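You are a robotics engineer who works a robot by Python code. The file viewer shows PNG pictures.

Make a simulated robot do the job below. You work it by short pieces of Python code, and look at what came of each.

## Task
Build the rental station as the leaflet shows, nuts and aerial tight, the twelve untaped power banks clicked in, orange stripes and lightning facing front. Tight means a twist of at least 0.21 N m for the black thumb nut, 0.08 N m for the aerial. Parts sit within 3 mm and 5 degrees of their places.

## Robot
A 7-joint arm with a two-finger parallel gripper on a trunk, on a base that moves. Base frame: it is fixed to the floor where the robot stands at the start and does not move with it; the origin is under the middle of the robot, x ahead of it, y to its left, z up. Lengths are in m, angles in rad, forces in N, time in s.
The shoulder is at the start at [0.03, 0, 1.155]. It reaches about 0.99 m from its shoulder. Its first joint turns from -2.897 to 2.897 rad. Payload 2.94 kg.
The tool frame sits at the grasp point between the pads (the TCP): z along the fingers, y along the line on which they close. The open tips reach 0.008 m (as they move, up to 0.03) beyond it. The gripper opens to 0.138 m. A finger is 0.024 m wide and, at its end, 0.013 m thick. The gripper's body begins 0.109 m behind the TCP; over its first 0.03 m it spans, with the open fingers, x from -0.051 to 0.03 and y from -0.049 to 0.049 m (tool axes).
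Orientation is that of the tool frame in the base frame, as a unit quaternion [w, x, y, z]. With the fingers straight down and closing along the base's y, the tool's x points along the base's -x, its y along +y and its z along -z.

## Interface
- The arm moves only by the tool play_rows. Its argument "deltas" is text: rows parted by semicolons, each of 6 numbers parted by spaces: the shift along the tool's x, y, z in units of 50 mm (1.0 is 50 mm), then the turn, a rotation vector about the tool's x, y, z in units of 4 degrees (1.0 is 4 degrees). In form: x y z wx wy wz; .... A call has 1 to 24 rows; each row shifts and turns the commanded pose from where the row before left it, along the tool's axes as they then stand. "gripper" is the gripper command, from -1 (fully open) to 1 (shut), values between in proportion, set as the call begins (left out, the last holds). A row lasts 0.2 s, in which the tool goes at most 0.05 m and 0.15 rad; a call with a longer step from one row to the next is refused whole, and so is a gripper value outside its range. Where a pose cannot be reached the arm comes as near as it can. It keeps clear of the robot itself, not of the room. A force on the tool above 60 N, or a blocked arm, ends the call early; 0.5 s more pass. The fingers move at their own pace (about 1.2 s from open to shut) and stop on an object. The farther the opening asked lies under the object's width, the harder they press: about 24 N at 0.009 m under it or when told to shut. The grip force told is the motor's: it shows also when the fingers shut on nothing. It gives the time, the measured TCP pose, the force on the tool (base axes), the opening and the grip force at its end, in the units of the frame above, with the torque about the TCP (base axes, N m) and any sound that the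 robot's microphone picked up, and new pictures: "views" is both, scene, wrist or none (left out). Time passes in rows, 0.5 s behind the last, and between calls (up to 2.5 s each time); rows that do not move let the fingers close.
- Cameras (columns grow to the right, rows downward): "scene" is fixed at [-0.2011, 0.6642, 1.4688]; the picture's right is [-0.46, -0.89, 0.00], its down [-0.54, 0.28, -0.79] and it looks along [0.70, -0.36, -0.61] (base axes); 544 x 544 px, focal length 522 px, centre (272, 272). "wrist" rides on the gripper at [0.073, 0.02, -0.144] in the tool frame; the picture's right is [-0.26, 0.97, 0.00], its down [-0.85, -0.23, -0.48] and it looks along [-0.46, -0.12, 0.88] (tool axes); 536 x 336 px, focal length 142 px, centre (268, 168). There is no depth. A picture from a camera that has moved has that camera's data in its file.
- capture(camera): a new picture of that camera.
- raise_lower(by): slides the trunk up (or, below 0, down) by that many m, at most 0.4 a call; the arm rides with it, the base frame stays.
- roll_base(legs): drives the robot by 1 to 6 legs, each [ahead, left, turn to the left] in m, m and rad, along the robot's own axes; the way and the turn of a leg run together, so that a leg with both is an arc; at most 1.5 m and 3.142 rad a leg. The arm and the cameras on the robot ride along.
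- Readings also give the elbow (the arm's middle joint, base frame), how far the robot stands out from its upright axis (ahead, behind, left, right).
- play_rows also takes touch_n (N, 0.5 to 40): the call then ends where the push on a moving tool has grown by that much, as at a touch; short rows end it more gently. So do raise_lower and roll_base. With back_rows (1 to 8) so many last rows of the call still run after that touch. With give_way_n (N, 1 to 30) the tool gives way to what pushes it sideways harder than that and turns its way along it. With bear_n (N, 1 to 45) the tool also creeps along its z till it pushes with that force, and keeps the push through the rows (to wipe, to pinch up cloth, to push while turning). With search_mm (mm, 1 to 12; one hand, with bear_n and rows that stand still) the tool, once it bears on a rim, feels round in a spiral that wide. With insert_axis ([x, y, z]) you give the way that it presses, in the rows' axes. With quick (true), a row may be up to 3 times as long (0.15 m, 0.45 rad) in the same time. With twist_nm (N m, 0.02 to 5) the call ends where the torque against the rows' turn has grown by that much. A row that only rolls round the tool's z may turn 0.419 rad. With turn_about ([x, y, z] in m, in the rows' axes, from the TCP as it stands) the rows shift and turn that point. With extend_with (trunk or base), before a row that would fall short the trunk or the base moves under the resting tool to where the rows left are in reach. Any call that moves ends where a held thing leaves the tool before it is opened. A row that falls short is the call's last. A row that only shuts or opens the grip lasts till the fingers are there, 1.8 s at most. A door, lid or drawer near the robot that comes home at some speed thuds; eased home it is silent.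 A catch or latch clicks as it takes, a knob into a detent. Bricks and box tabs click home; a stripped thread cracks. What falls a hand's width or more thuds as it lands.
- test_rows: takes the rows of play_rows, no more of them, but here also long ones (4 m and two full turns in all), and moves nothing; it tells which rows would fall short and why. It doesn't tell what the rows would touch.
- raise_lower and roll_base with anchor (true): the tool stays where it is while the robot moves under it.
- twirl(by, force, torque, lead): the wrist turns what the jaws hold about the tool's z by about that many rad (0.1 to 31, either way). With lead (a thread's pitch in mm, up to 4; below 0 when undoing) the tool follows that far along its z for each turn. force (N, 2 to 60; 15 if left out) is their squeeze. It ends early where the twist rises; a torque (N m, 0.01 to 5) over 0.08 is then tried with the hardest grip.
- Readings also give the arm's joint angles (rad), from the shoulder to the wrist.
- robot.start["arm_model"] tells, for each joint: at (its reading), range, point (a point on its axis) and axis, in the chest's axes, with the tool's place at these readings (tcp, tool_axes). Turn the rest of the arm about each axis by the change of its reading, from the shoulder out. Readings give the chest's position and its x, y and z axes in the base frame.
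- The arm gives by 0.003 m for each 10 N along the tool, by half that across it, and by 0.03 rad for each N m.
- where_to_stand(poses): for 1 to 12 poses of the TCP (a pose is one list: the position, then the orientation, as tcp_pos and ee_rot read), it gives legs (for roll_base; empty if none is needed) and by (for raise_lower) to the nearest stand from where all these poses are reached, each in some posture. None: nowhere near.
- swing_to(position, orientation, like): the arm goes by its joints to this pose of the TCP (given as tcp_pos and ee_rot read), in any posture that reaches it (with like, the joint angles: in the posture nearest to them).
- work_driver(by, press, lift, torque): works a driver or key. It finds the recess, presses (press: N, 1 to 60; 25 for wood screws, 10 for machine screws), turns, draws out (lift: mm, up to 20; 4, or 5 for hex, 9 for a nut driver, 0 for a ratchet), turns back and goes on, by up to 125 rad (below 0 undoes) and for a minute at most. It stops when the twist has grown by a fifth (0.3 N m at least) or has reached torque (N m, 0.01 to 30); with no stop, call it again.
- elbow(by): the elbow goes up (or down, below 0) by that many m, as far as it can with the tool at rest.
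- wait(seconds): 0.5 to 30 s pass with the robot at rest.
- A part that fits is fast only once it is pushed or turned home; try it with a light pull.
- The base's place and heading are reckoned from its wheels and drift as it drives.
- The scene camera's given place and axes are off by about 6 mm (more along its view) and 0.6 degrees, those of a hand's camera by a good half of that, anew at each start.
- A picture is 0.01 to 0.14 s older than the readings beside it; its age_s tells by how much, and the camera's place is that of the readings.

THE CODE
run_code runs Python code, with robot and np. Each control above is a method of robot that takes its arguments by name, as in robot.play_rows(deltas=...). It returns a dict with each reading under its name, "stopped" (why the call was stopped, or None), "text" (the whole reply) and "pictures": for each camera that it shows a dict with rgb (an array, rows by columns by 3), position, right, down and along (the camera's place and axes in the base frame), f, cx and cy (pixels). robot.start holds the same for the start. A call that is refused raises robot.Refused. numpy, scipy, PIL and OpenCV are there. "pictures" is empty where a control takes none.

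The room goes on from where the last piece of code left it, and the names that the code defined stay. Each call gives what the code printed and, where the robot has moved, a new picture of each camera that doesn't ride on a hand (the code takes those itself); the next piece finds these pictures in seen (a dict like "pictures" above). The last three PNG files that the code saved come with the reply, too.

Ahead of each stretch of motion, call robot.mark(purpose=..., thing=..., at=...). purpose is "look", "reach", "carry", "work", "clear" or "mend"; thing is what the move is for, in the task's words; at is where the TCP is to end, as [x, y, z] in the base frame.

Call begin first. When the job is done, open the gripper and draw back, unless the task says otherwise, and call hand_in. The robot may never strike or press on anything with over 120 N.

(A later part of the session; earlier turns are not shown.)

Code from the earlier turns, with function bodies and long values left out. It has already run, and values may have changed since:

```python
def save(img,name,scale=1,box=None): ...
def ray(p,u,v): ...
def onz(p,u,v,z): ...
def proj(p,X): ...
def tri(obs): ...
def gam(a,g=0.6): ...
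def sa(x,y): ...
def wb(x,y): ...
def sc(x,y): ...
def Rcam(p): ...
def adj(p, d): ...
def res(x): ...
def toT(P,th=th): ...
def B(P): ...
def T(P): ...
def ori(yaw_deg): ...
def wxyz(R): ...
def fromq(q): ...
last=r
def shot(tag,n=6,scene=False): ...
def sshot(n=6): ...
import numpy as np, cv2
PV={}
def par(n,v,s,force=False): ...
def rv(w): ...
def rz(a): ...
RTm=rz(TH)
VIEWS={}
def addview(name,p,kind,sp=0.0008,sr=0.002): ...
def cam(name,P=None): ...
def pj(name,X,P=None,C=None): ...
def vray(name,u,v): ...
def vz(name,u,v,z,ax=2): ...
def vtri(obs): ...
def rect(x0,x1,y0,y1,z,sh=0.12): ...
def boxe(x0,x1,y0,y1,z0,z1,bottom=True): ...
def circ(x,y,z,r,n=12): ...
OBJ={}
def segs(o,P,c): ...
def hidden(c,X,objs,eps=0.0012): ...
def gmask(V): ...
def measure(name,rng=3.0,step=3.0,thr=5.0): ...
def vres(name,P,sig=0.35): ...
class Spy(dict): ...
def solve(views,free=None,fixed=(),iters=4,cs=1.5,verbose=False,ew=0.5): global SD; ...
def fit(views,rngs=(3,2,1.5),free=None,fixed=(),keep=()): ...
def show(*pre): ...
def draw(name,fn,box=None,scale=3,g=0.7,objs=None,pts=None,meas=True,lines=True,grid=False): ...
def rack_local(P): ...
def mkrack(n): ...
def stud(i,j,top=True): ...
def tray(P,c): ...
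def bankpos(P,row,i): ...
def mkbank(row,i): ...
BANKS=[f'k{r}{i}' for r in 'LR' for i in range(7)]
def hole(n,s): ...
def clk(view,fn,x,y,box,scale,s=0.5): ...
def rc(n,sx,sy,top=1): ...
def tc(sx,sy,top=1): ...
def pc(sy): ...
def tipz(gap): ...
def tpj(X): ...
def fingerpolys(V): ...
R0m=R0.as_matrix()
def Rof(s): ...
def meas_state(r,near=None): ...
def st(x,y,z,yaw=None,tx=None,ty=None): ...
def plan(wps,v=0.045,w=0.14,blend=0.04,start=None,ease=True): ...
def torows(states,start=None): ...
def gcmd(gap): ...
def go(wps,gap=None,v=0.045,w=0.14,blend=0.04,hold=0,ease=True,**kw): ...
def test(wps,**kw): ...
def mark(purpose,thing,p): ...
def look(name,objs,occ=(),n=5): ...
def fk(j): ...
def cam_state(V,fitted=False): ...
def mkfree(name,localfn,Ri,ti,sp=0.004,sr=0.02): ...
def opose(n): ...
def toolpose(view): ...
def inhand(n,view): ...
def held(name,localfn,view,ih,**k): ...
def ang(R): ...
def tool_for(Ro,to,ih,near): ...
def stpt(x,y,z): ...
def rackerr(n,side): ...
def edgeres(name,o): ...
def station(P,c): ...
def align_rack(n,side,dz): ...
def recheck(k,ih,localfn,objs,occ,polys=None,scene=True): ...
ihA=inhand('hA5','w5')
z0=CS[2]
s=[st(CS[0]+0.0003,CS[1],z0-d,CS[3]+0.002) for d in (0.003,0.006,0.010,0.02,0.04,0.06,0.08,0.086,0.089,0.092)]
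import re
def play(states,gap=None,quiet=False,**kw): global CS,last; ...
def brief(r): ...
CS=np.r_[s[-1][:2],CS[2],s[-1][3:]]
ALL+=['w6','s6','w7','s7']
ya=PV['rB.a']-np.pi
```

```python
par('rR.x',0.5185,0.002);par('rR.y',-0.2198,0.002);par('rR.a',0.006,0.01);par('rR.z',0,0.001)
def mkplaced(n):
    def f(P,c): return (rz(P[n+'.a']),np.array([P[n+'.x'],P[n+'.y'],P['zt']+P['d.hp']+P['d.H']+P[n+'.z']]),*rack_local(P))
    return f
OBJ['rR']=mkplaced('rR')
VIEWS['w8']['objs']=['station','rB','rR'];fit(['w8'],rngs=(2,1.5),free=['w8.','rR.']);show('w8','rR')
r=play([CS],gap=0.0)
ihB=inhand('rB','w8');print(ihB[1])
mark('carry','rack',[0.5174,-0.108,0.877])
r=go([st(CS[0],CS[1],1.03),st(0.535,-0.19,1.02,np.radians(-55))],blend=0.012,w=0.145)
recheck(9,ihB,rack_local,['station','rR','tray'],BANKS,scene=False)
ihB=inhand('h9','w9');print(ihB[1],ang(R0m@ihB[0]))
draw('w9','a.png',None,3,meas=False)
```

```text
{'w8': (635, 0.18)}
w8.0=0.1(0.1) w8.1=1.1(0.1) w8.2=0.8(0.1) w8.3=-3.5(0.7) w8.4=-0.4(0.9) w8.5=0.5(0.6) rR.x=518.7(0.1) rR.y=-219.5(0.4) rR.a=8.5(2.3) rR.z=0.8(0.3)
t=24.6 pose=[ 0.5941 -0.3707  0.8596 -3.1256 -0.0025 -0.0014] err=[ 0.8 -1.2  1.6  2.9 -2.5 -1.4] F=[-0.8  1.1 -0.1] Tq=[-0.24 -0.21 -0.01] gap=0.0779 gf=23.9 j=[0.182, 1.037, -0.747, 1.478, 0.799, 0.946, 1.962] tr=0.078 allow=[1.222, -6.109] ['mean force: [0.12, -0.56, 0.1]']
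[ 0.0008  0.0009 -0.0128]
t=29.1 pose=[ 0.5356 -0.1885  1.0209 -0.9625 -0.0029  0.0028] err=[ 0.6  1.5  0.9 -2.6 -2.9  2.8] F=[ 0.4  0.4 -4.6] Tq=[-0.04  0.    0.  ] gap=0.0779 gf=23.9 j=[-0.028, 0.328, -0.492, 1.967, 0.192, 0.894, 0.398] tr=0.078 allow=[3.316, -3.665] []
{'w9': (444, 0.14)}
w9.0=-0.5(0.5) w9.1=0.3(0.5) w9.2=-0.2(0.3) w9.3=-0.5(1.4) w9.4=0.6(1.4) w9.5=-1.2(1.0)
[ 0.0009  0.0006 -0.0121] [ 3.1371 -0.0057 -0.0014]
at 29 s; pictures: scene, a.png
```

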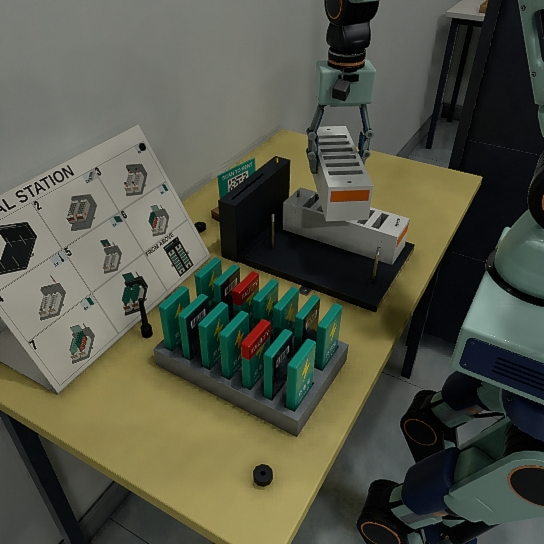

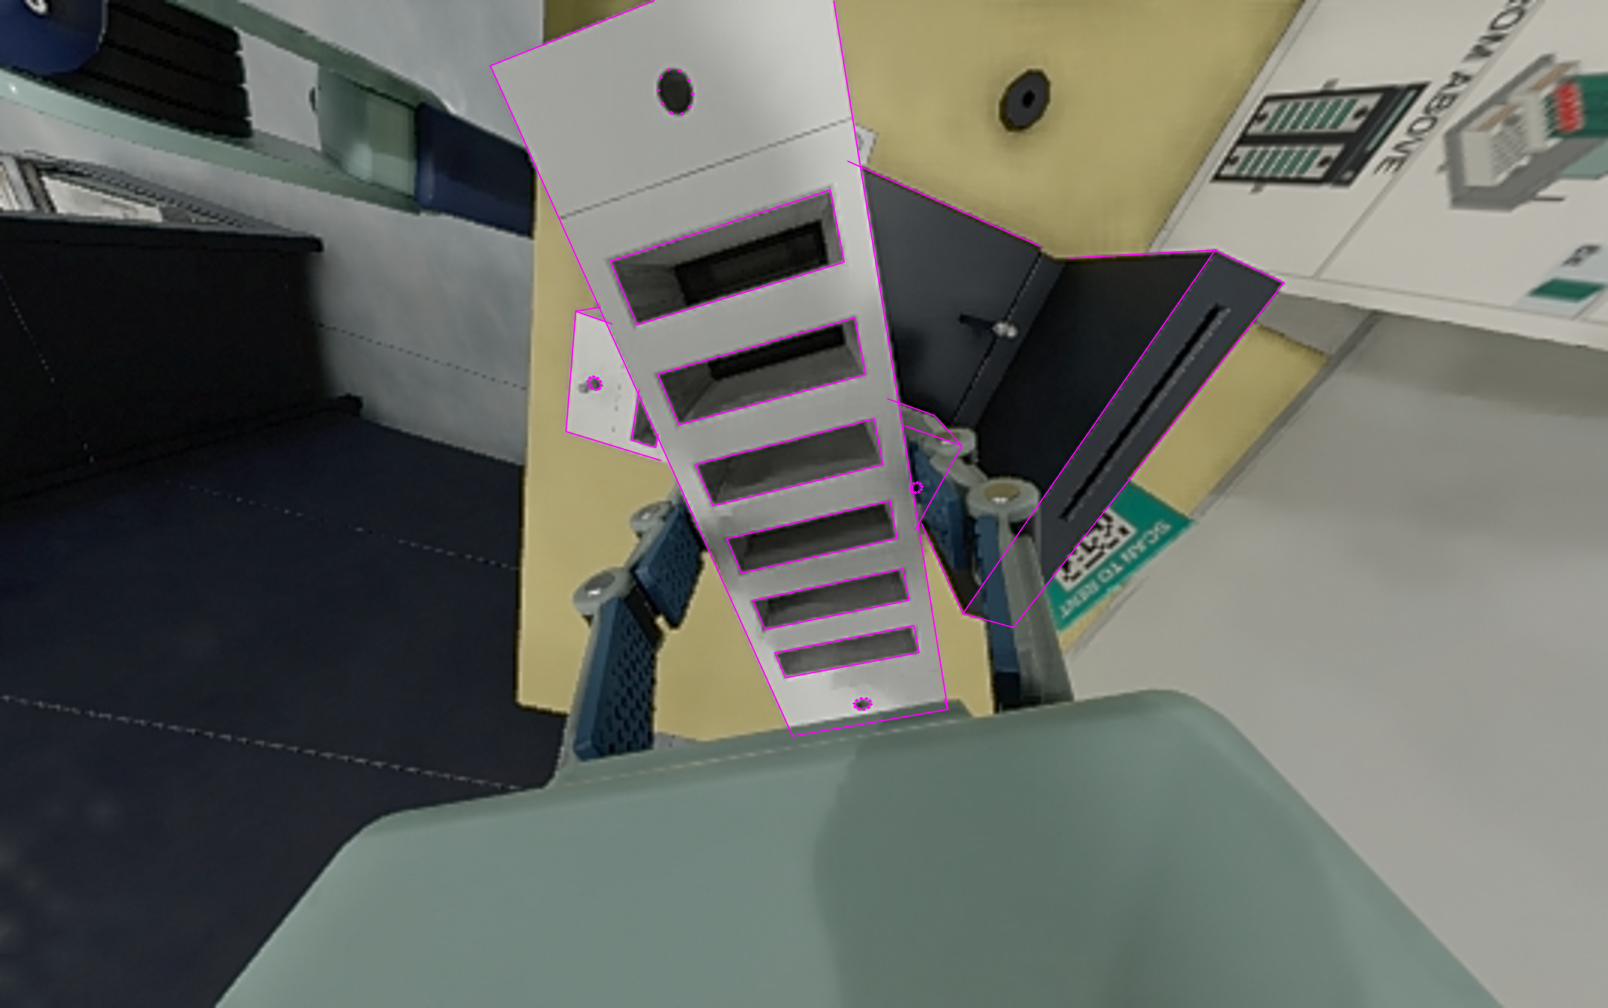

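```python
tgt=tool_for(rz(PV['st.a']+np.pi),stpt(0,PV['d.sy'],PV['d.hs']+PV['d.H']+0.005),ihB,0);print(tgt)
tgt[1]-=0.001
up=tgt.copy();up[2]+=0.025
r=go([up,tgt],blend=0.015)
recheck(10,ihB,rack_local,['station','rR','tray'],BANKS,[[(298,130),(340,130),(340,200),(322,200),(320,232),(298,232)]])
e=rackerr('h10',1);print(cam_state(VIEWS['w10']))
draw('w10','a.png',None,3,meas=False);draw('s10','b.png',(220,130,440,310),5)
```

```text
[ 0.5182 -0.1085  0.9699  0.0141  0.0057  0.0014]
t=31.3 pose=[ 0.5168 -0.1079  0.971   0.0096  0.0038 -0.0011] err=[-1.4  1.6  1.1 -4.5 -1.8 -2.5] F=[ 0.2  0.7 -6. ] Tq=[ 0.   -0.05  0.  ] gap=0.0779 gf=23.7 j=[-0.007, 0.304, -0.258, 2.154, 0.126, 0.698, -0.347] tr=0.078 allow=[4.189, -3.665] []
{'w10': (550, 0.15), 's10': (207, 0.21)}
w10.0=-0.9(0.3) w10.1=1.2(0.3) w10.2=1.5(0.1) w10.3=2.4(1.0) w10.4=1.3(1.1) w10.5=-1.6(1.0)
hole-stud mm front [-1.2  2.6  4. ] back [-1.2  1.5  4.1] ang [-3.1365  0.0034 -0.    ] st.a 0.009676088292941597
[ 0.5182 -0.1083  0.9674  0.0106  0.0041  0.0014]
at 31 s; pictures: scene, a.png, b.png
```

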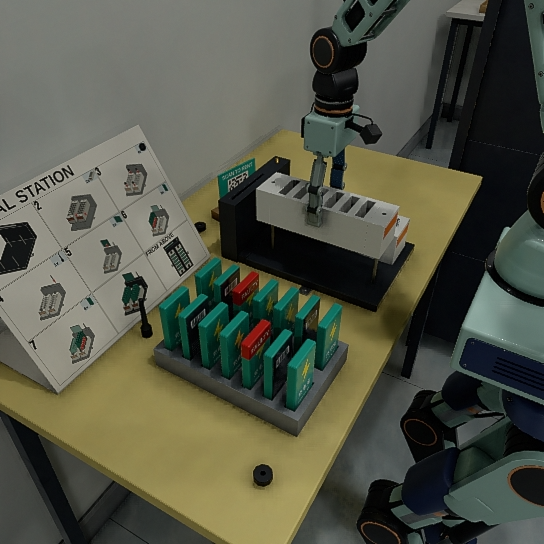

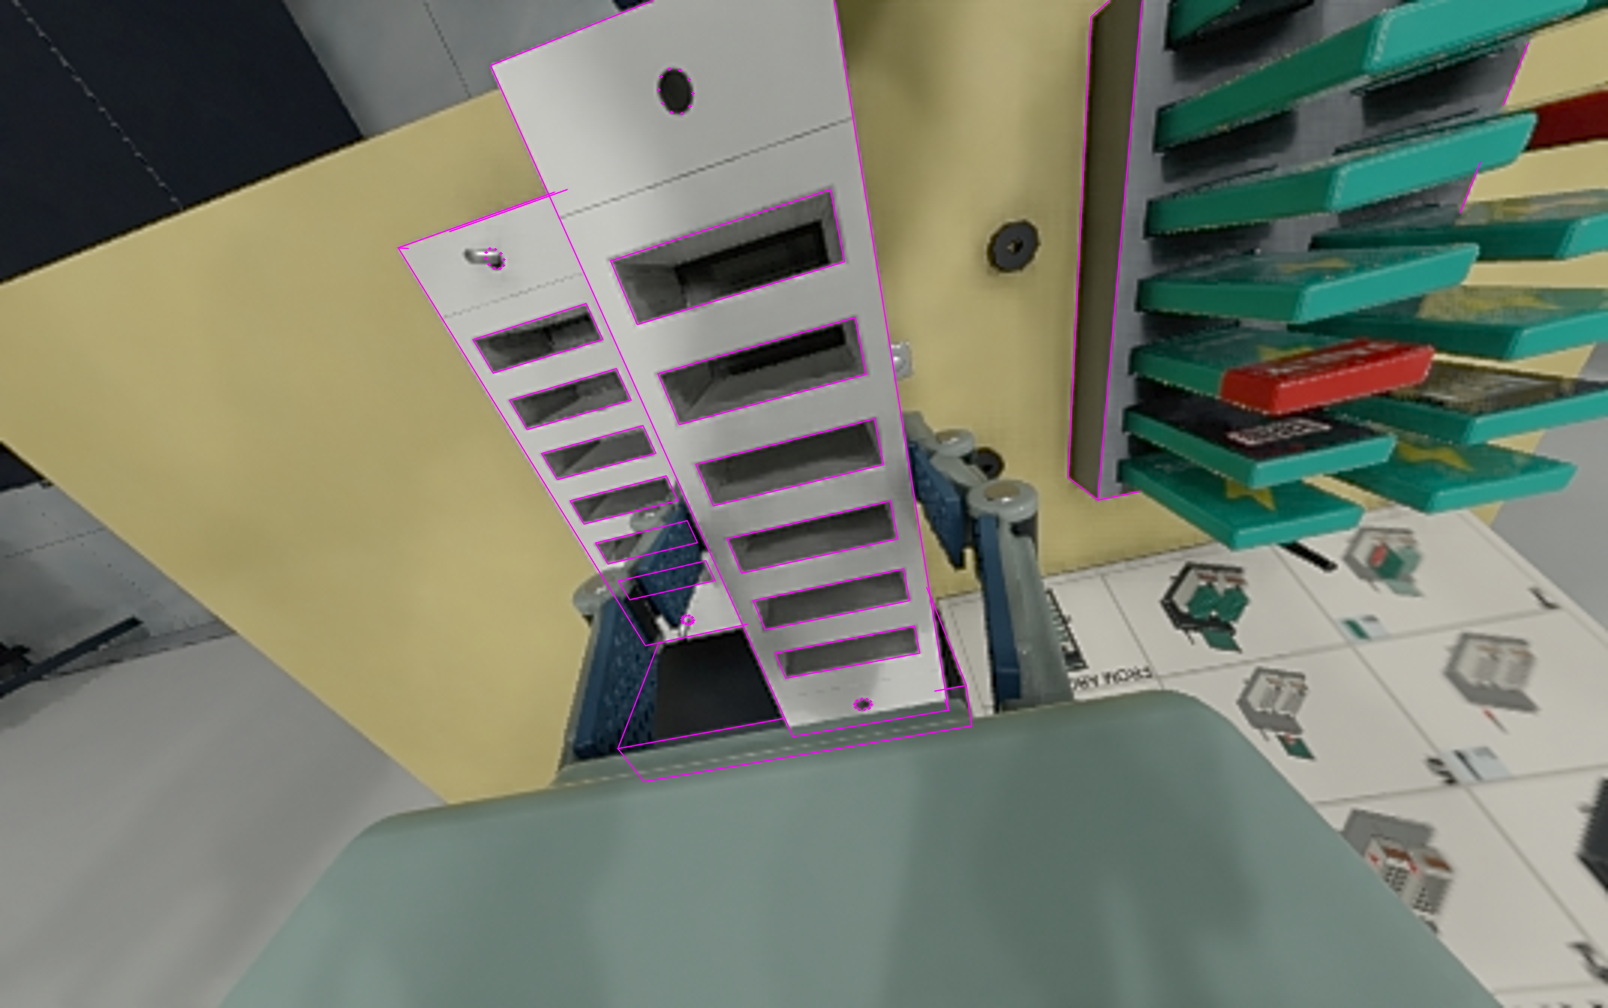

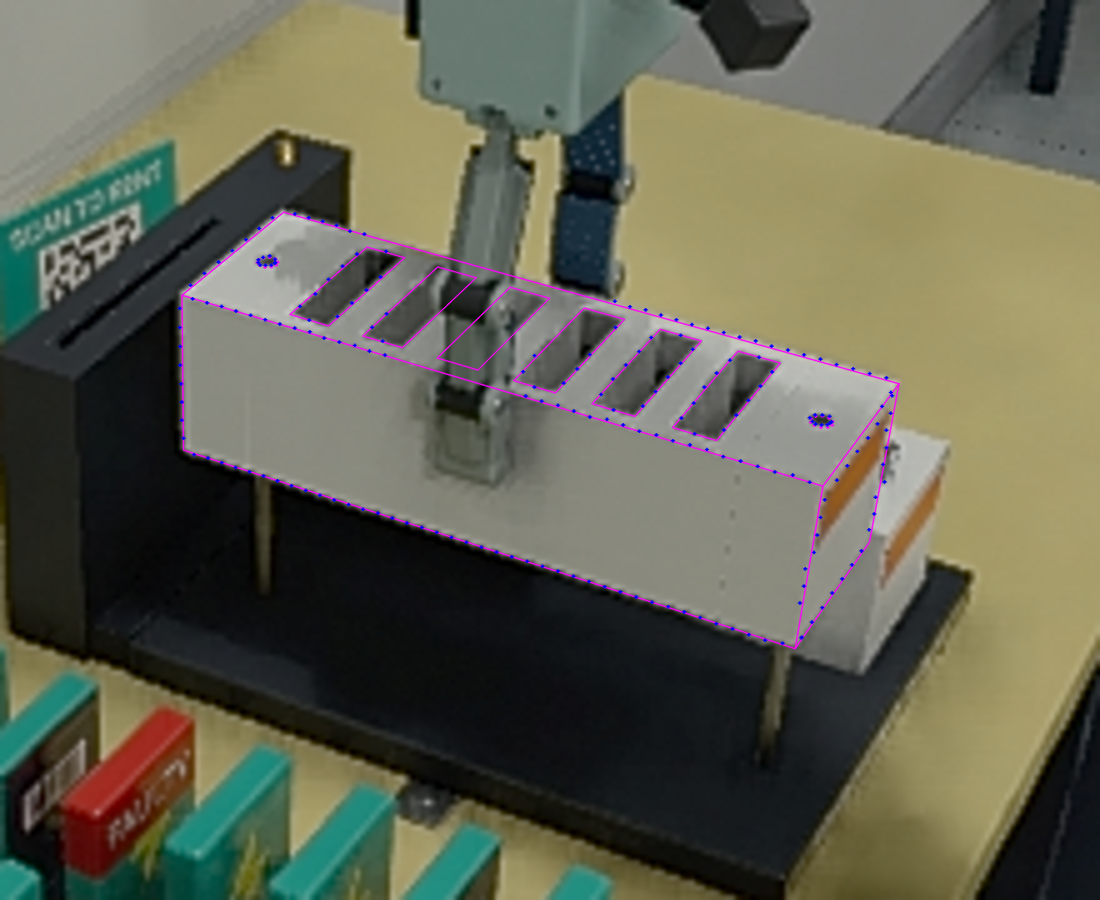

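```python
clk('w10',stud(-1,-1),471,256,(0,0),3,0.5);clk('w9',stud(1,1),1008,331,(0,0),3,0.6);clk('w8',stud(1,-1),247,567,(0,0),3,0.5)
ALL+=['w8','w9','w10','s10'];fit(ALL,rngs=(1.5,));show('he','zt','st.','d.s','d.h','rR','w8','w9','w10')
ihB=inhand('h10','w10');print(ihB[1])
r=go([align_rack('h10',1,0.002)],hold=1)
recheck(11,ihB,rack_local,['station','rR','tray'],BANKS,[[(298,130),(340,130),(340,200),(322,200),(320,232),(298,232)]])
e=rackerr('h11',1);print(cam_state(VIEWS['w11']))
```

```text
{'s0': (1545, 0.12), 'w0': (732, 0.13), 'w1': (962, 0.13), 'w2': (1277, 0.16), 'w3': (368, 0.14), 'w4': (561, 0.11), 's4': (230, 0.1), 'w5': (795, 0.12), 's5': (201, 0.11), 'w6': (780, 0.12), 's6': (196, 0.1), 'w7': (780, 0.14), 's7': (200, 0.11), 'w8': (636, 0.17), 'w9': (445, 0.12), 'w10': (552, 0.13), 's10': (207, 0.16)}
he0=0.8(0.4) he1=2.0(0.7) he2=0.4(1.2) he3=-2.0(0.8) he4=1.1(1.0) he5=-0.2(1.5) zt=802.6(1.4) st.x=518.1(0.3) st.y=-164.1(0.3) st.a=9.5(1.7) d.sx=113.0(0.2) d.sy=55.9(0.2) d.hs=104.8(0.3) d.hp=18.4(0.2) d.hw=139.3(0.3) d.slx=185.0(0.0) d.sly=35.0(0.0) d.sll=60.0(0.0) d.slw=3.0(0.0) w8.0=0.2(0.5) w8.1=0.5(0.5) w8.2=0.4(0.3) w8.3=-2.2(1.0) w8.4=-0.6(1.1) w8.5=0.2(0.9) rR.x=519.2(0.4) rR.y=-220.6(0.4) rR.a=7.9(2.3) rR.z=1.1(0.2) w9.0=-0.3(0.6) w9.1=-0.4(0.6) w9.2=-0.2(0.4) w9.3=-1.4(1.5) w9.4=1.0(1.6) w9.5=0.1(1.2) w10.0=-0.5(0.5) w10.1=0.8(0.5) w10.2=1.5(0.3) w10.3=0.9(1.1) w10.4=1.1(1.3) w10.5=-0.2(1.2)
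[ 0.0012  0.001  -0.0122]
hole-stud mm front [-1.2  2.1  4.4] back [-1.2  1.4  4.4] ang [-3.1352  0.0005 -0.    ] st.a 0.00945081827571983
t=32.0 pose=[ 0.5199 -0.108   0.9672  0.0204  0.0055  0.0047] err=[ 0.4  3.3 -0.3  3.2 -0.2  3.3] F=[ 0.6 -0.2 -5.4] Tq=[-0.02 -0.07  0.  ] gap=0.0779 gf=23.6 j=[-0.003, 0.314, -0.255, 2.147, 0.127, 0.698, -0.361] tr=0.078 allow=[4.189, -3.665] []
{'w11': (543, 0.13), 's11': (204, 0.14)}
w11.0=-0.0(0.3) w11.1=-0.5(0.3) w11.2=0.1(0.1) w11.3=0.0(0.9) w11.4=1.5(1.1) w11.5=-0.6(1.0)
hole-stud mm front [ 0.4 -0.4  2.9] back [0.3 1.2 2.7] ang [-3.1248  0.0007  0.0011] st.a 0.00945081827571983
[ 0.5194 -0.1081  0.9673  0.0214  0.0042  0.0019]
at 32 s; pictures: scene
```

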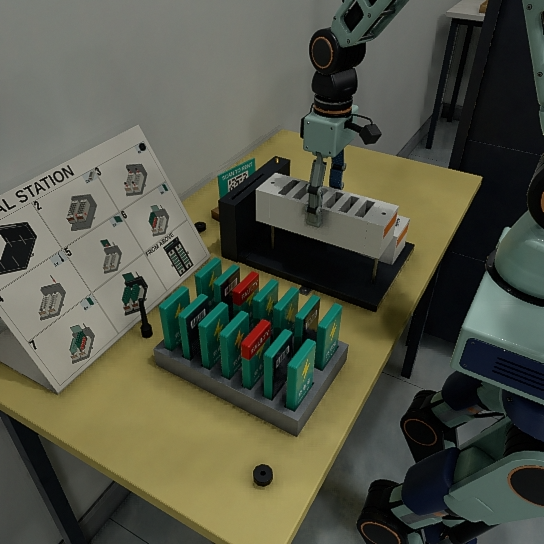

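```python
z0=CS[2];x0=CS[0]-0.0003;y0=CS[1]-0.0004;a0=CS[3]-0.004
s=[st(x0,y0,z0-d,a0) for d in (0.001,0.003,0.006,0.010,0.02,0.04,0.06,0.08,0.085,0.088,0.0895)]
r=play(s,touch_n=7)
print(z0-CS[2])
```

```text
t=34.4 pose=[ 0.5201 -0.1092  0.9421  0.0204  0.0104  0.0075] err=[0.9 2.5 0.  7.2 4.7 6. ] F=[ 2.3  0.8 -4.8] Tq=[ 0.02  0.25 -0.04] gap=0.0779 gf=23.7 j=[-0.009, 0.377, -0.267, 2.155, 0.175, 0.637, -0.405] tr=0.078 allow=[4.189, -3.665] ["stopped in row 6: the force on the tool changed by as much as was asked; the commanded pose now lies on the row's line, as far along as the tool got"]
0.02541400676933747
at 34 s; pictures: scene
```

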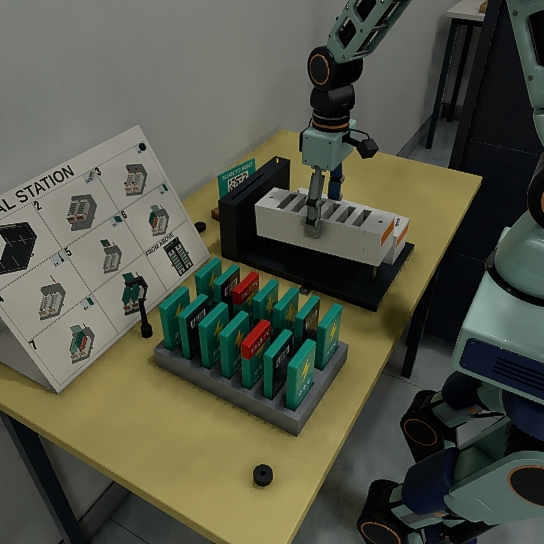

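```python
look('w12',['station','rR','tray','h12'],occ=BANKS);held('h12',rack_local,'w12',ihB,sr=0.1)
addview('s12',sshot(),'s');VIEWS['s12']['objs']=['h12'];VIEWS['s12']['polys']=[[(298,130),(340,130),(340,205),(322,205),(320,242),(298,242)]]
draw('w12','a.png',None,3,meas=False);draw('s12','b.png',(220,130,440,310),5)
```

```text
at 34 s; pictures: a.png, b.png
```

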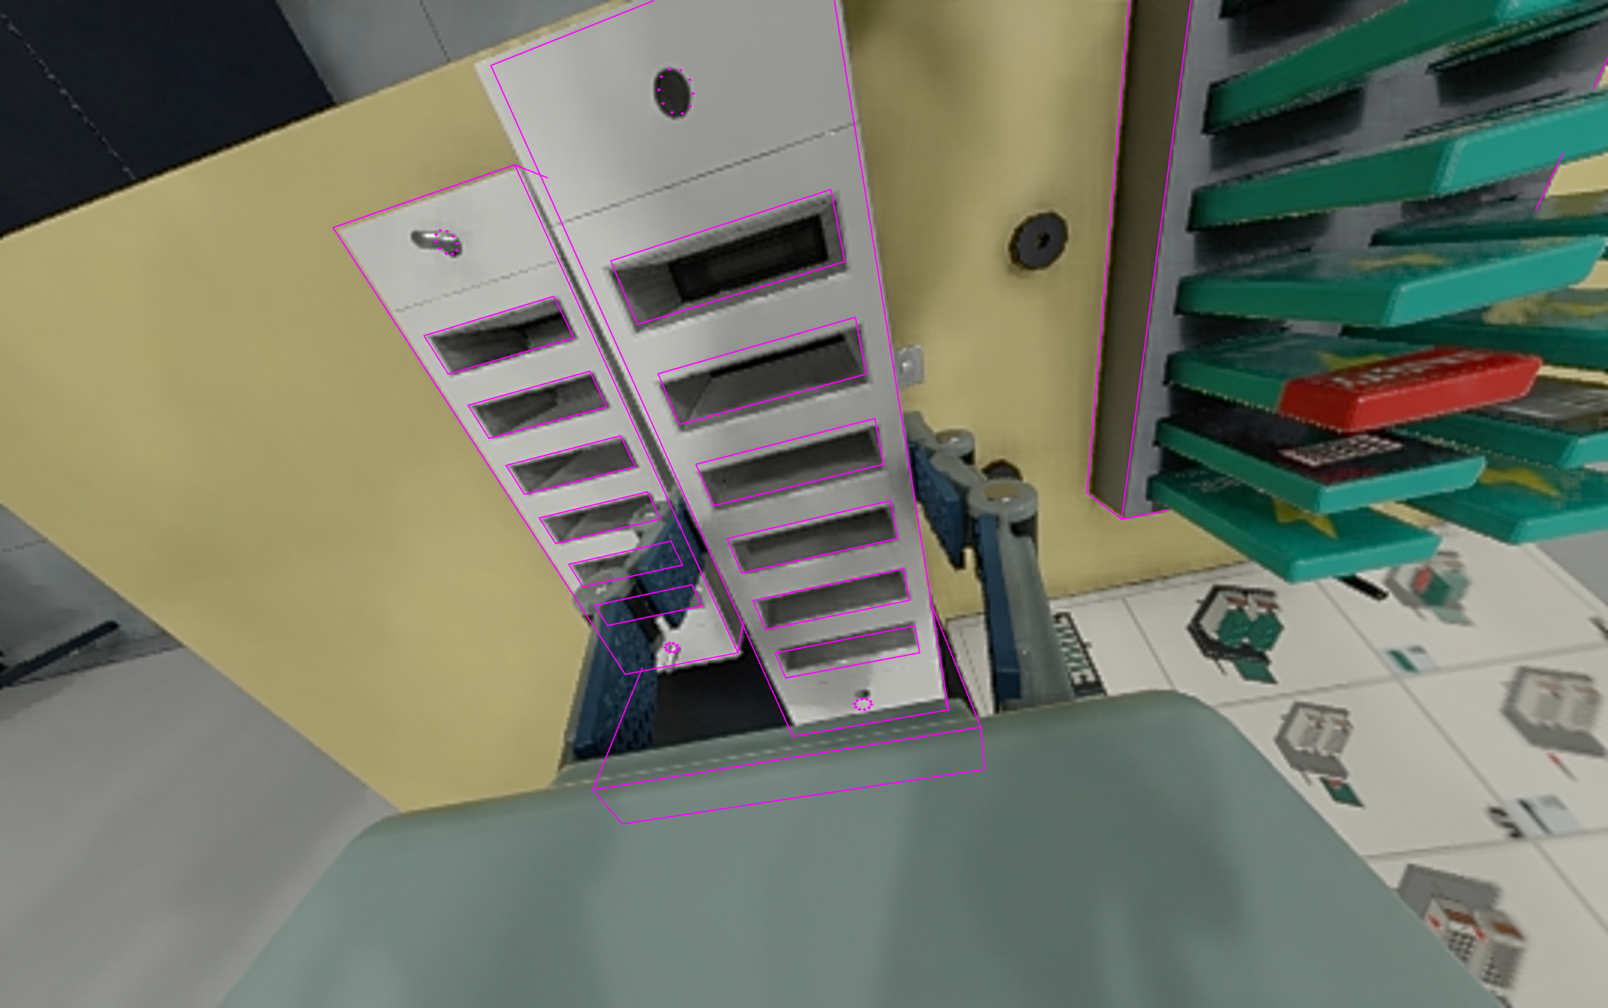

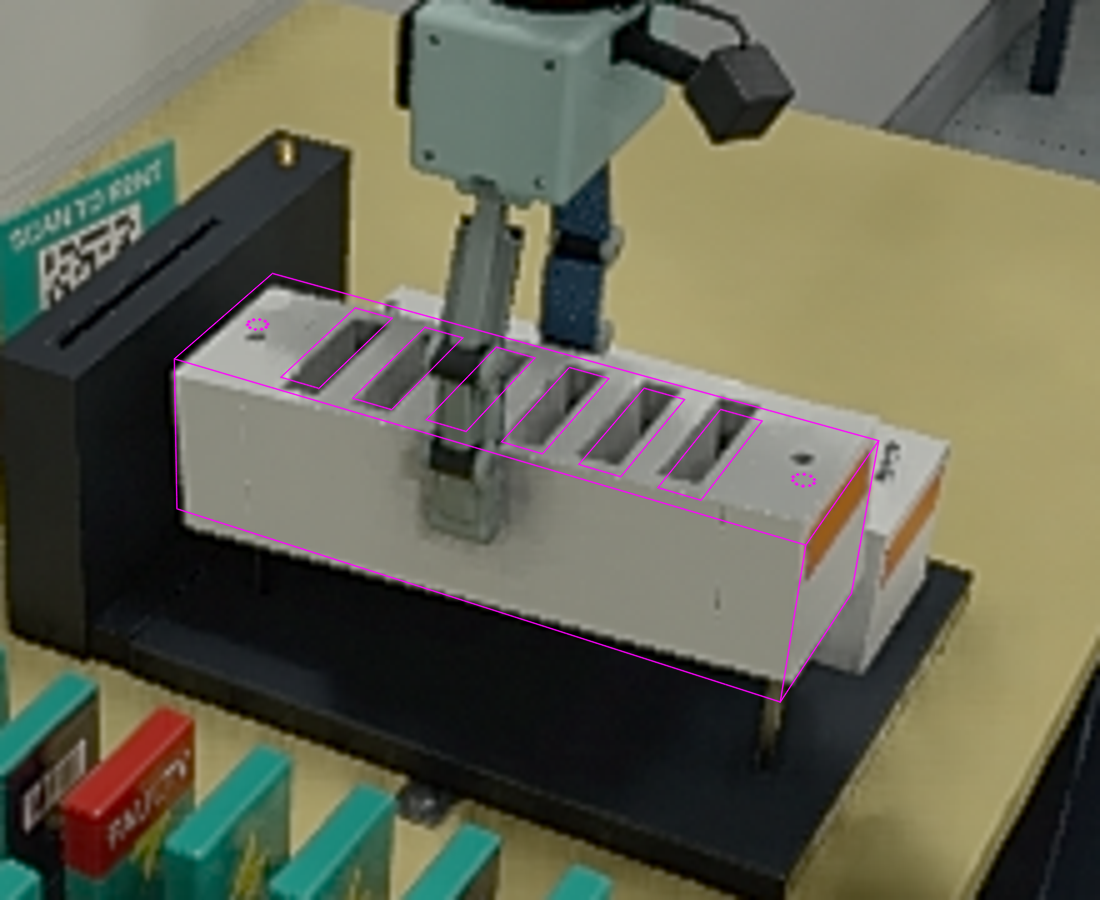

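```python
PV['h12.4']=0.07;PV['h12.2']=0.001
def hl(n,k,z=0): 
    def f(P):
        R,t,_,_=OBJ[n](P,np.zeros(3));return R@np.array([k*P['d.sx'],0,z])+t
    return f
clk('w12',hl('h12',1),672,94,(0,0),3,0.3);clk('w12',hl('h12',-1),863,693,(0,0),3,0.3);clk('s12',hl('h12',1),802,458,(220,130),5,0.3);clk('s12',hl('h12',-1),257,337,(220,130),5,0.3)
solve(['w12','s12'],free=['h12.'])
fit(['w12','s12'],rngs=(2,1.5,1.5),free=['h12.','w12.']);show('w12.','h12.')
e=rackerr('h12',1);i12=inhand('h12','w12');print(i12[1],ang(R0m@i12[0]),cam_state(VIEWS['w12']),CS)
R,t=opose('h12')
for k,s_ in ((1,-1),(-1,1)):
    b=R@np.array([k*PV['d.sx'],0,-PV['d.H']])+t;S=stud(s_,1)(PV);q=R.T@(S-b);print('stud tip in hole frame',q*1000)
draw('w12','a.png',(100,0,400,260),4,meas=False);draw('s12','b.png',(220,130,440,310),5,meas=False)
```

```text
{'w12': (591, 0.13), 's12': (205, 0.12)}
w12.0=-0.5(0.2) w12.1=-1.0(0.3) w12.2=0.3(0.1) w12.3=-0.5(0.9) w12.4=1.3(1.1) w12.5=-2.1(0.9) h12.0=1.4(0.1) h12.1=-1.0(0.2) h12.2=0.2(0.1) h12.3=-8.1(4.0) h12.4=64.2(1.3) h12.5=-0.8(1.3)
hole-stud mm front [ -0.7  -1.1 -15.2] back [ -1.3   0.7 -30.8] ang [-3.1239 -0.0051  0.0688] st.a 0.00945081827571983
[-0.001   0.0012 -0.0122] [ 3.1385 -0.0108  0.0605] [ 0.521  -0.1079  0.941   0.0225  0.0074  0.0072] [ 0.5192 -0.1117  0.9421  0.0132  0.0057  0.0014]
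stud tip in hole frame [ 0.3016 -1.0673 15.262 ]
stud tip in hole frame [ 0.8451  0.8161 30.8116]
at 34 s; pictures: a.png, b.png
```

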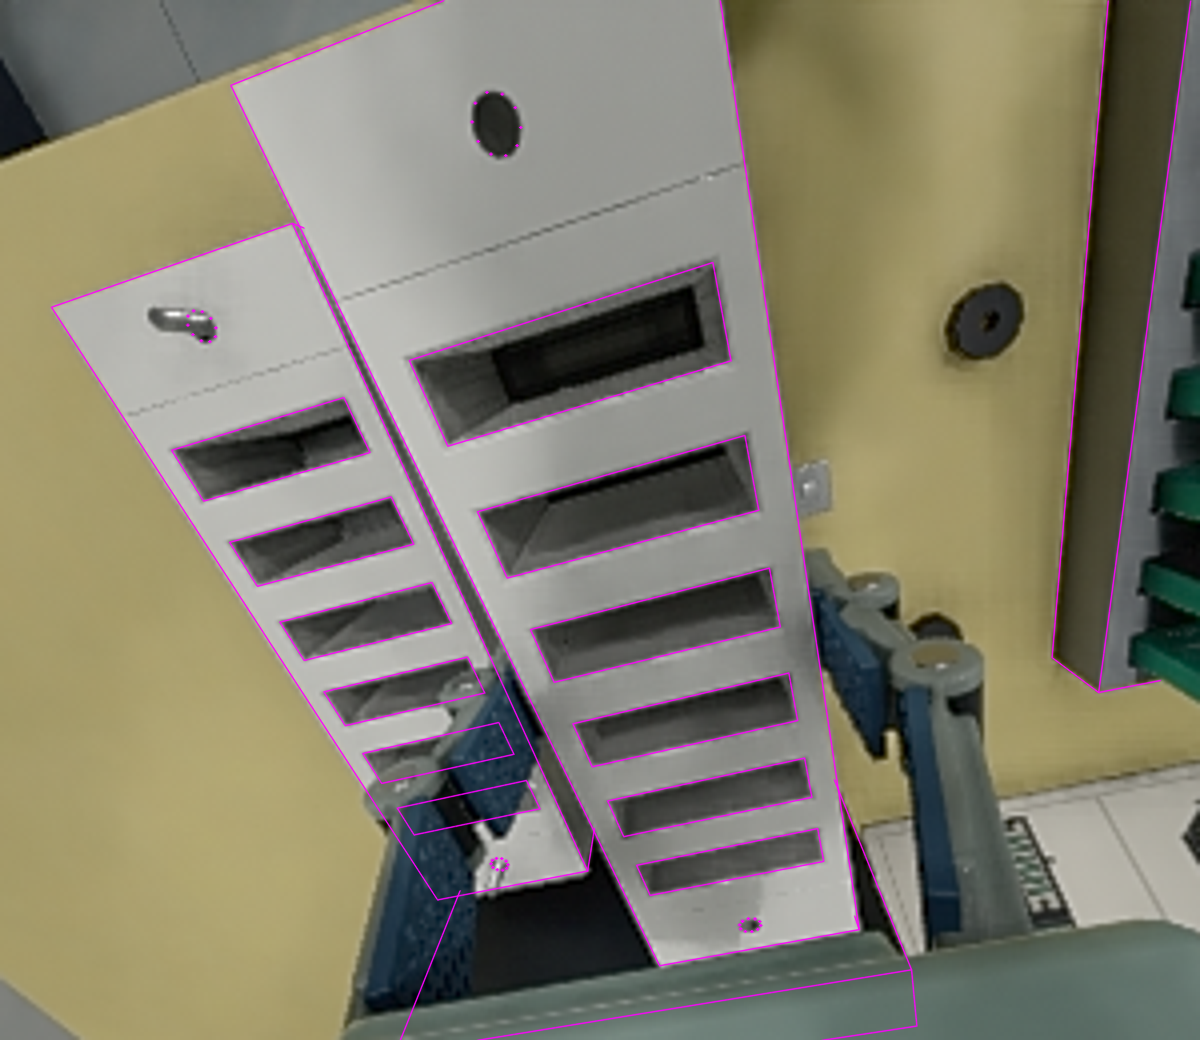

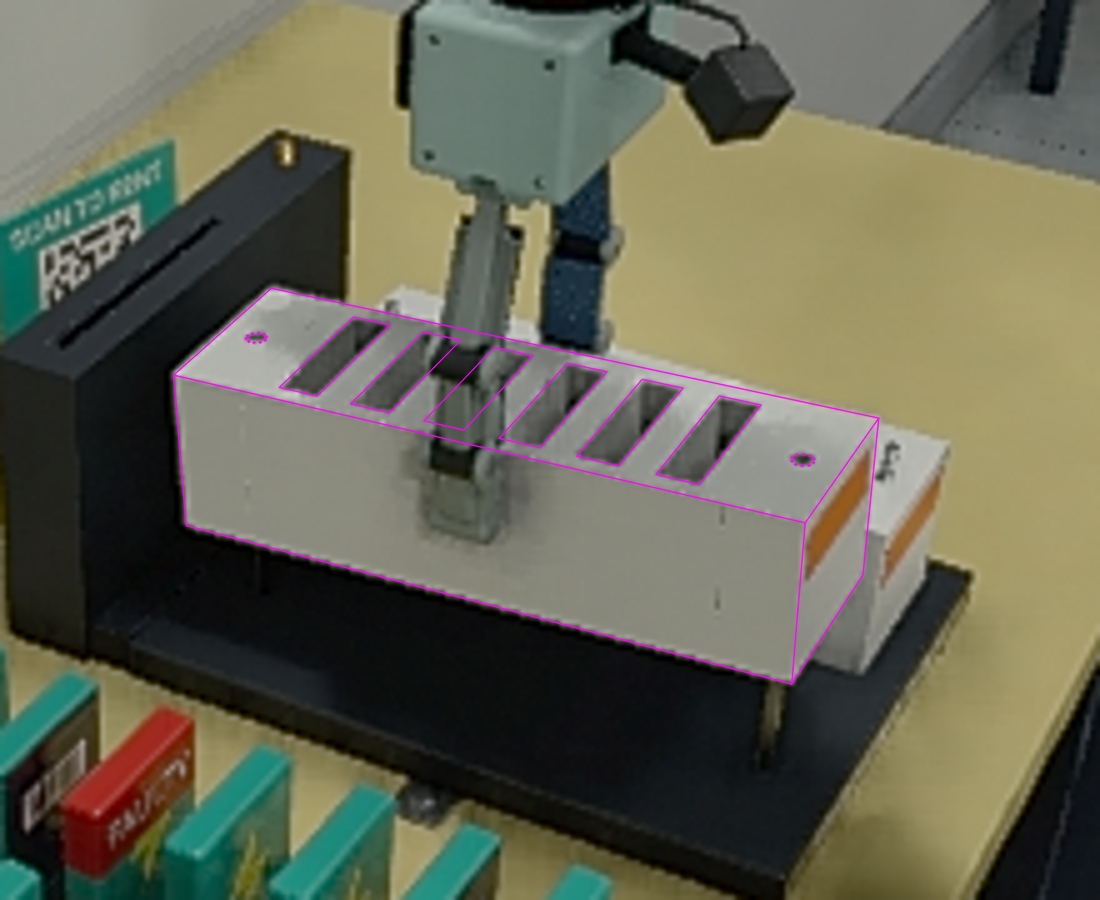

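```python
tgt=tool_for(rz(PV['st.a']+np.pi),stpt(0,PV['d.sy'],PV['d.hs']+PV['d.H']-0.023),i12,0);print(tgt)
tgt+=np.array([0,-0.0025,0,-0.004,0,-0.001]);tgt[4]=0.0057;print(tgt,CS)
mark('mend','rack',tgt)
r=go([tgt],w=0.02,ease=False,hold=1)
recheck(13,i12,rack_local,['station','rR','tray'],BANKS,[[(298,130),(340,130),(340,205),(322,205),(320,242),(298,242)]])
e=rackerr('h13',1);print(cam_state(VIEWS['w13']))
```

```text
[ 0.5173 -0.1092  0.9414  0.0125  0.0116 -0.0604]
[ 0.5173 -0.1117  0.9414  0.0085  0.0057 -0.0614] [ 0.5192 -0.1117  0.9421  0.0132  0.0057  0.0014]
t=35.6 pose=[ 0.5178 -0.1089  0.9428  0.0165  0.0051 -0.0555] err=[ 0.6  2.8  1.4  8.  -0.6  5.9] F=[ 4.3  2.2 -2.7] Tq=[0.11 0.05 0.18] gap=0.0779 gf=23.8 j=[0.005, 0.34, -0.257, 2.217, 0.197, 0.55, -0.429] tr=0.078 allow=[4.189, -3.84] []
{'w13': (606, 0.15), 's13': (201, 0.13)}
w13.0=-0.4(0.2) w13.1=-0.4(0.3) w13.2=-0.2(0.1) w13.3=1.5(0.9) w13.4=1.1(1.1) w13.5=-0.7(0.9)
hole-stud mm front [ -0.6  -1.5 -15.6] back [ -1.1   0.1 -30.6] ang [-3.1245 -0.0124  0.0665] st.a 0.00945081827571983
[ 0.5193 -0.1089  0.9417  0.0179  0.0019 -0.0558]
at 36 s; pictures: scene
```

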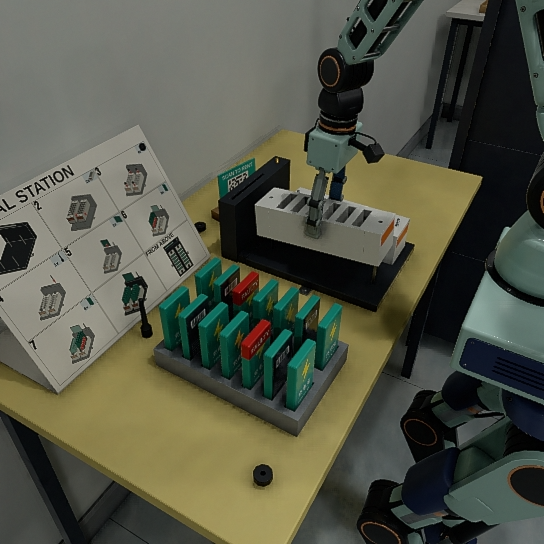

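```python
tgt=CS+np.array([0.0015,0.0017,0,-0.010,0,0]);mark('mend','rack',tgt)
r=go([tgt],hold=2)
i13=inhand('h13','w13')
recheck(14,i13,rack_local,['station','rR','tray'],BANKS,[[(298,130),(340,130),(340,205),(322,205),(320,242),(298,242)]])
e=rackerr('h14',1);print(cam_state(VIEWS['w14']))
```

```text
t=36.3 pose=[ 0.5192 -0.108   0.9407  0.0039  0.0036 -0.0593] err=[ 0.5  1.9 -0.7  5.4 -2.1  2. ] F=[ 0.5  0.  -6. ] Tq=[ 0.03 -0.02  0.11] gap=0.0779 gf=23.7 j=[0.003, 0.342, -0.258, 2.222, 0.202, 0.541, -0.421] tr=0.078 allow=[4.189, -3.84] ['mean force: [0.75, 0.03, -5.65]']
{'w14': (605, 0.13), 's14': (193, 0.15)}
w14.0=-0.6(0.2) w14.1=-0.4(0.3) w14.2=0.8(0.1) w14.3=-0.3(0.9) w14.4=1.2(1.1) w14.5=-0.1(0.9)
hole-stud mm front [ -0.7   0.7 -17.5] back [ -1.2  -0.8 -31.8] ang [-3.1388 -0.0085  0.0632] st.a 0.00945081827571983
[ 0.5192 -0.1082  0.9391  0.0027  0.0039 -0.0597]
at 36 s; pictures: scene
```

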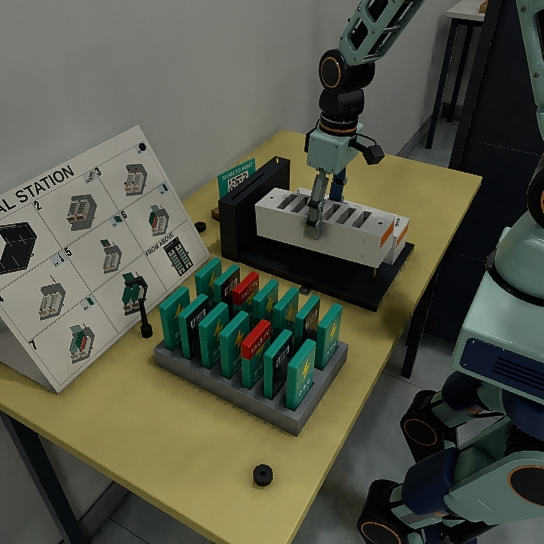

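```python
i14=inhand('h14','w14');Rt,p=toolpose('w14');now=np.r_[p,ang(Rt@R0m.T)]
tgt=tool_for(rz(PV['st.a']+np.pi),stpt(0,PV['d.sy'],PV['d.hs']+PV['d.H']-0.027),i14,0);d=tgt-now;print(d)
d[3]*=0.5;d[4]*=0.4
mark('carry','rack',[0.517,-0.108,0.877])
r=go([CS+d],w=0.025,ease=False,hold=1)
recheck(15,i14,rack_local,['station','rR','tray'],BANKS,[[(298,130),(340,130),(340,205),(322,205),(320,242),(298,242)]])
e=rackerr('h15',1);print(cam_state(VIEWS['w15']))
```

```text
[-0.0027 -0.0005 -0.0024  0.0065  0.0093 -0.0629]
t=37.3 pose=[ 0.515  -0.1093  0.939   0.0069  0.0118 -0.1177] err=[-1.1  1.2 -0.1  5.2  2.4  6.5] F=[-0.  -0.6 -5.1] Tq=[-0.08 -0.01  0.12] gap=0.0779 gf=23.9 j=[0.047, 0.311, -0.227, 2.281, 0.253, 0.457, -0.489] tr=0.078 allow=[4.363, -3.84] []
{'w15': (607, 0.13), 's15': (208, 0.13)}
w15.0=-0.0(0.2) w15.1=0.4(0.3) w15.2=0.9(0.1) w15.3=-0.3(0.9) w15.4=2.0(1.0) w15.5=-0.1(0.9)
hole-stud mm front [ -0.7   0.7 -25.5] back [ -0.7  -0.5 -26.5] ang [-3.1373 -0.0023  0.0046] st.a 0.00945081827571983
[ 0.5156 -0.1092  0.9378  0.0043  0.0124 -0.1188]
at 37 s; pictures: scene
```

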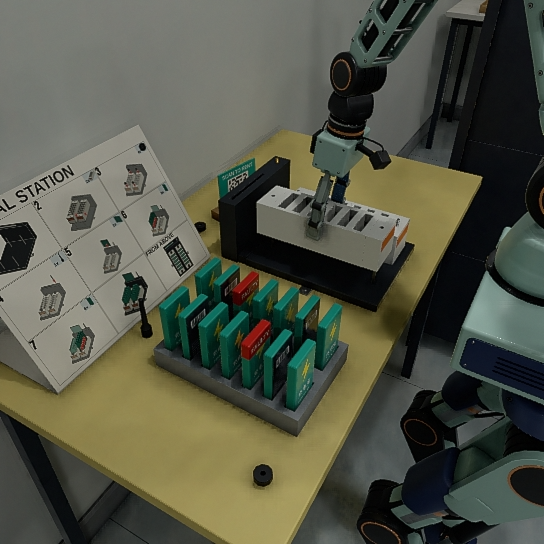

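```python
z0=CS[2];x0=CS[0]+0.0003;a0=CS[3]+0.002
s=[st(x0,CS[1],z0-d,a0,None,CS[5]-0.003) for d in (0.005,0.02,0.04,0.055,0.059,0.0605)]
r=play(s+[s[-1]],touch_n=10)
print(z0-CS[2])
recheck(16,inhand('h15','w15'),rack_local,['station','rR','tray'],BANKS,[[(295,130),(340,130),(340,235),(322,235),(320,268),(295,268)]])
e=rackerr('h16',1);print(cam_state(VIEWS['w16']))
draw('w16','a.png',None,3,meas=False,lines=False)
```

```text
t=40.2 pose=[ 0.5153 -0.1098  0.8808  0.005   0.0114 -0.1259] err=[-1.1  0.7  2.2  1.2  2.   1.3] F=[-0.9  1.  -0.8] Tq=[-0.16  0.3  -0.03] gap=0.0779 gf=23.6 j=[0.148, 0.466, -0.117, 2.299, 0.353, 0.276, -0.592] tr=0.078 allow=[4.363, -3.84] []
0.0605
{'w16': (705, 0.17), 's16': (196, 0.14)}
w16.0=-0.3(0.2) w16.1=0.5(0.2) w16.2=0.5(0.1) w16.3=-0.1(0.6) w16.4=0.6(0.9) w16.5=-0.2(0.7)
hole-stud mm front [  0.5   0.1 -85.6] back [  0.5  -1.4 -84.8] ang [-3.1387 -0.0058 -0.0033] st.a 0.00945081827571983
[ 0.5164 -0.1099  0.8788  0.0036  0.0099 -0.1269]
at 40 s; pictures: scene, a.png
```

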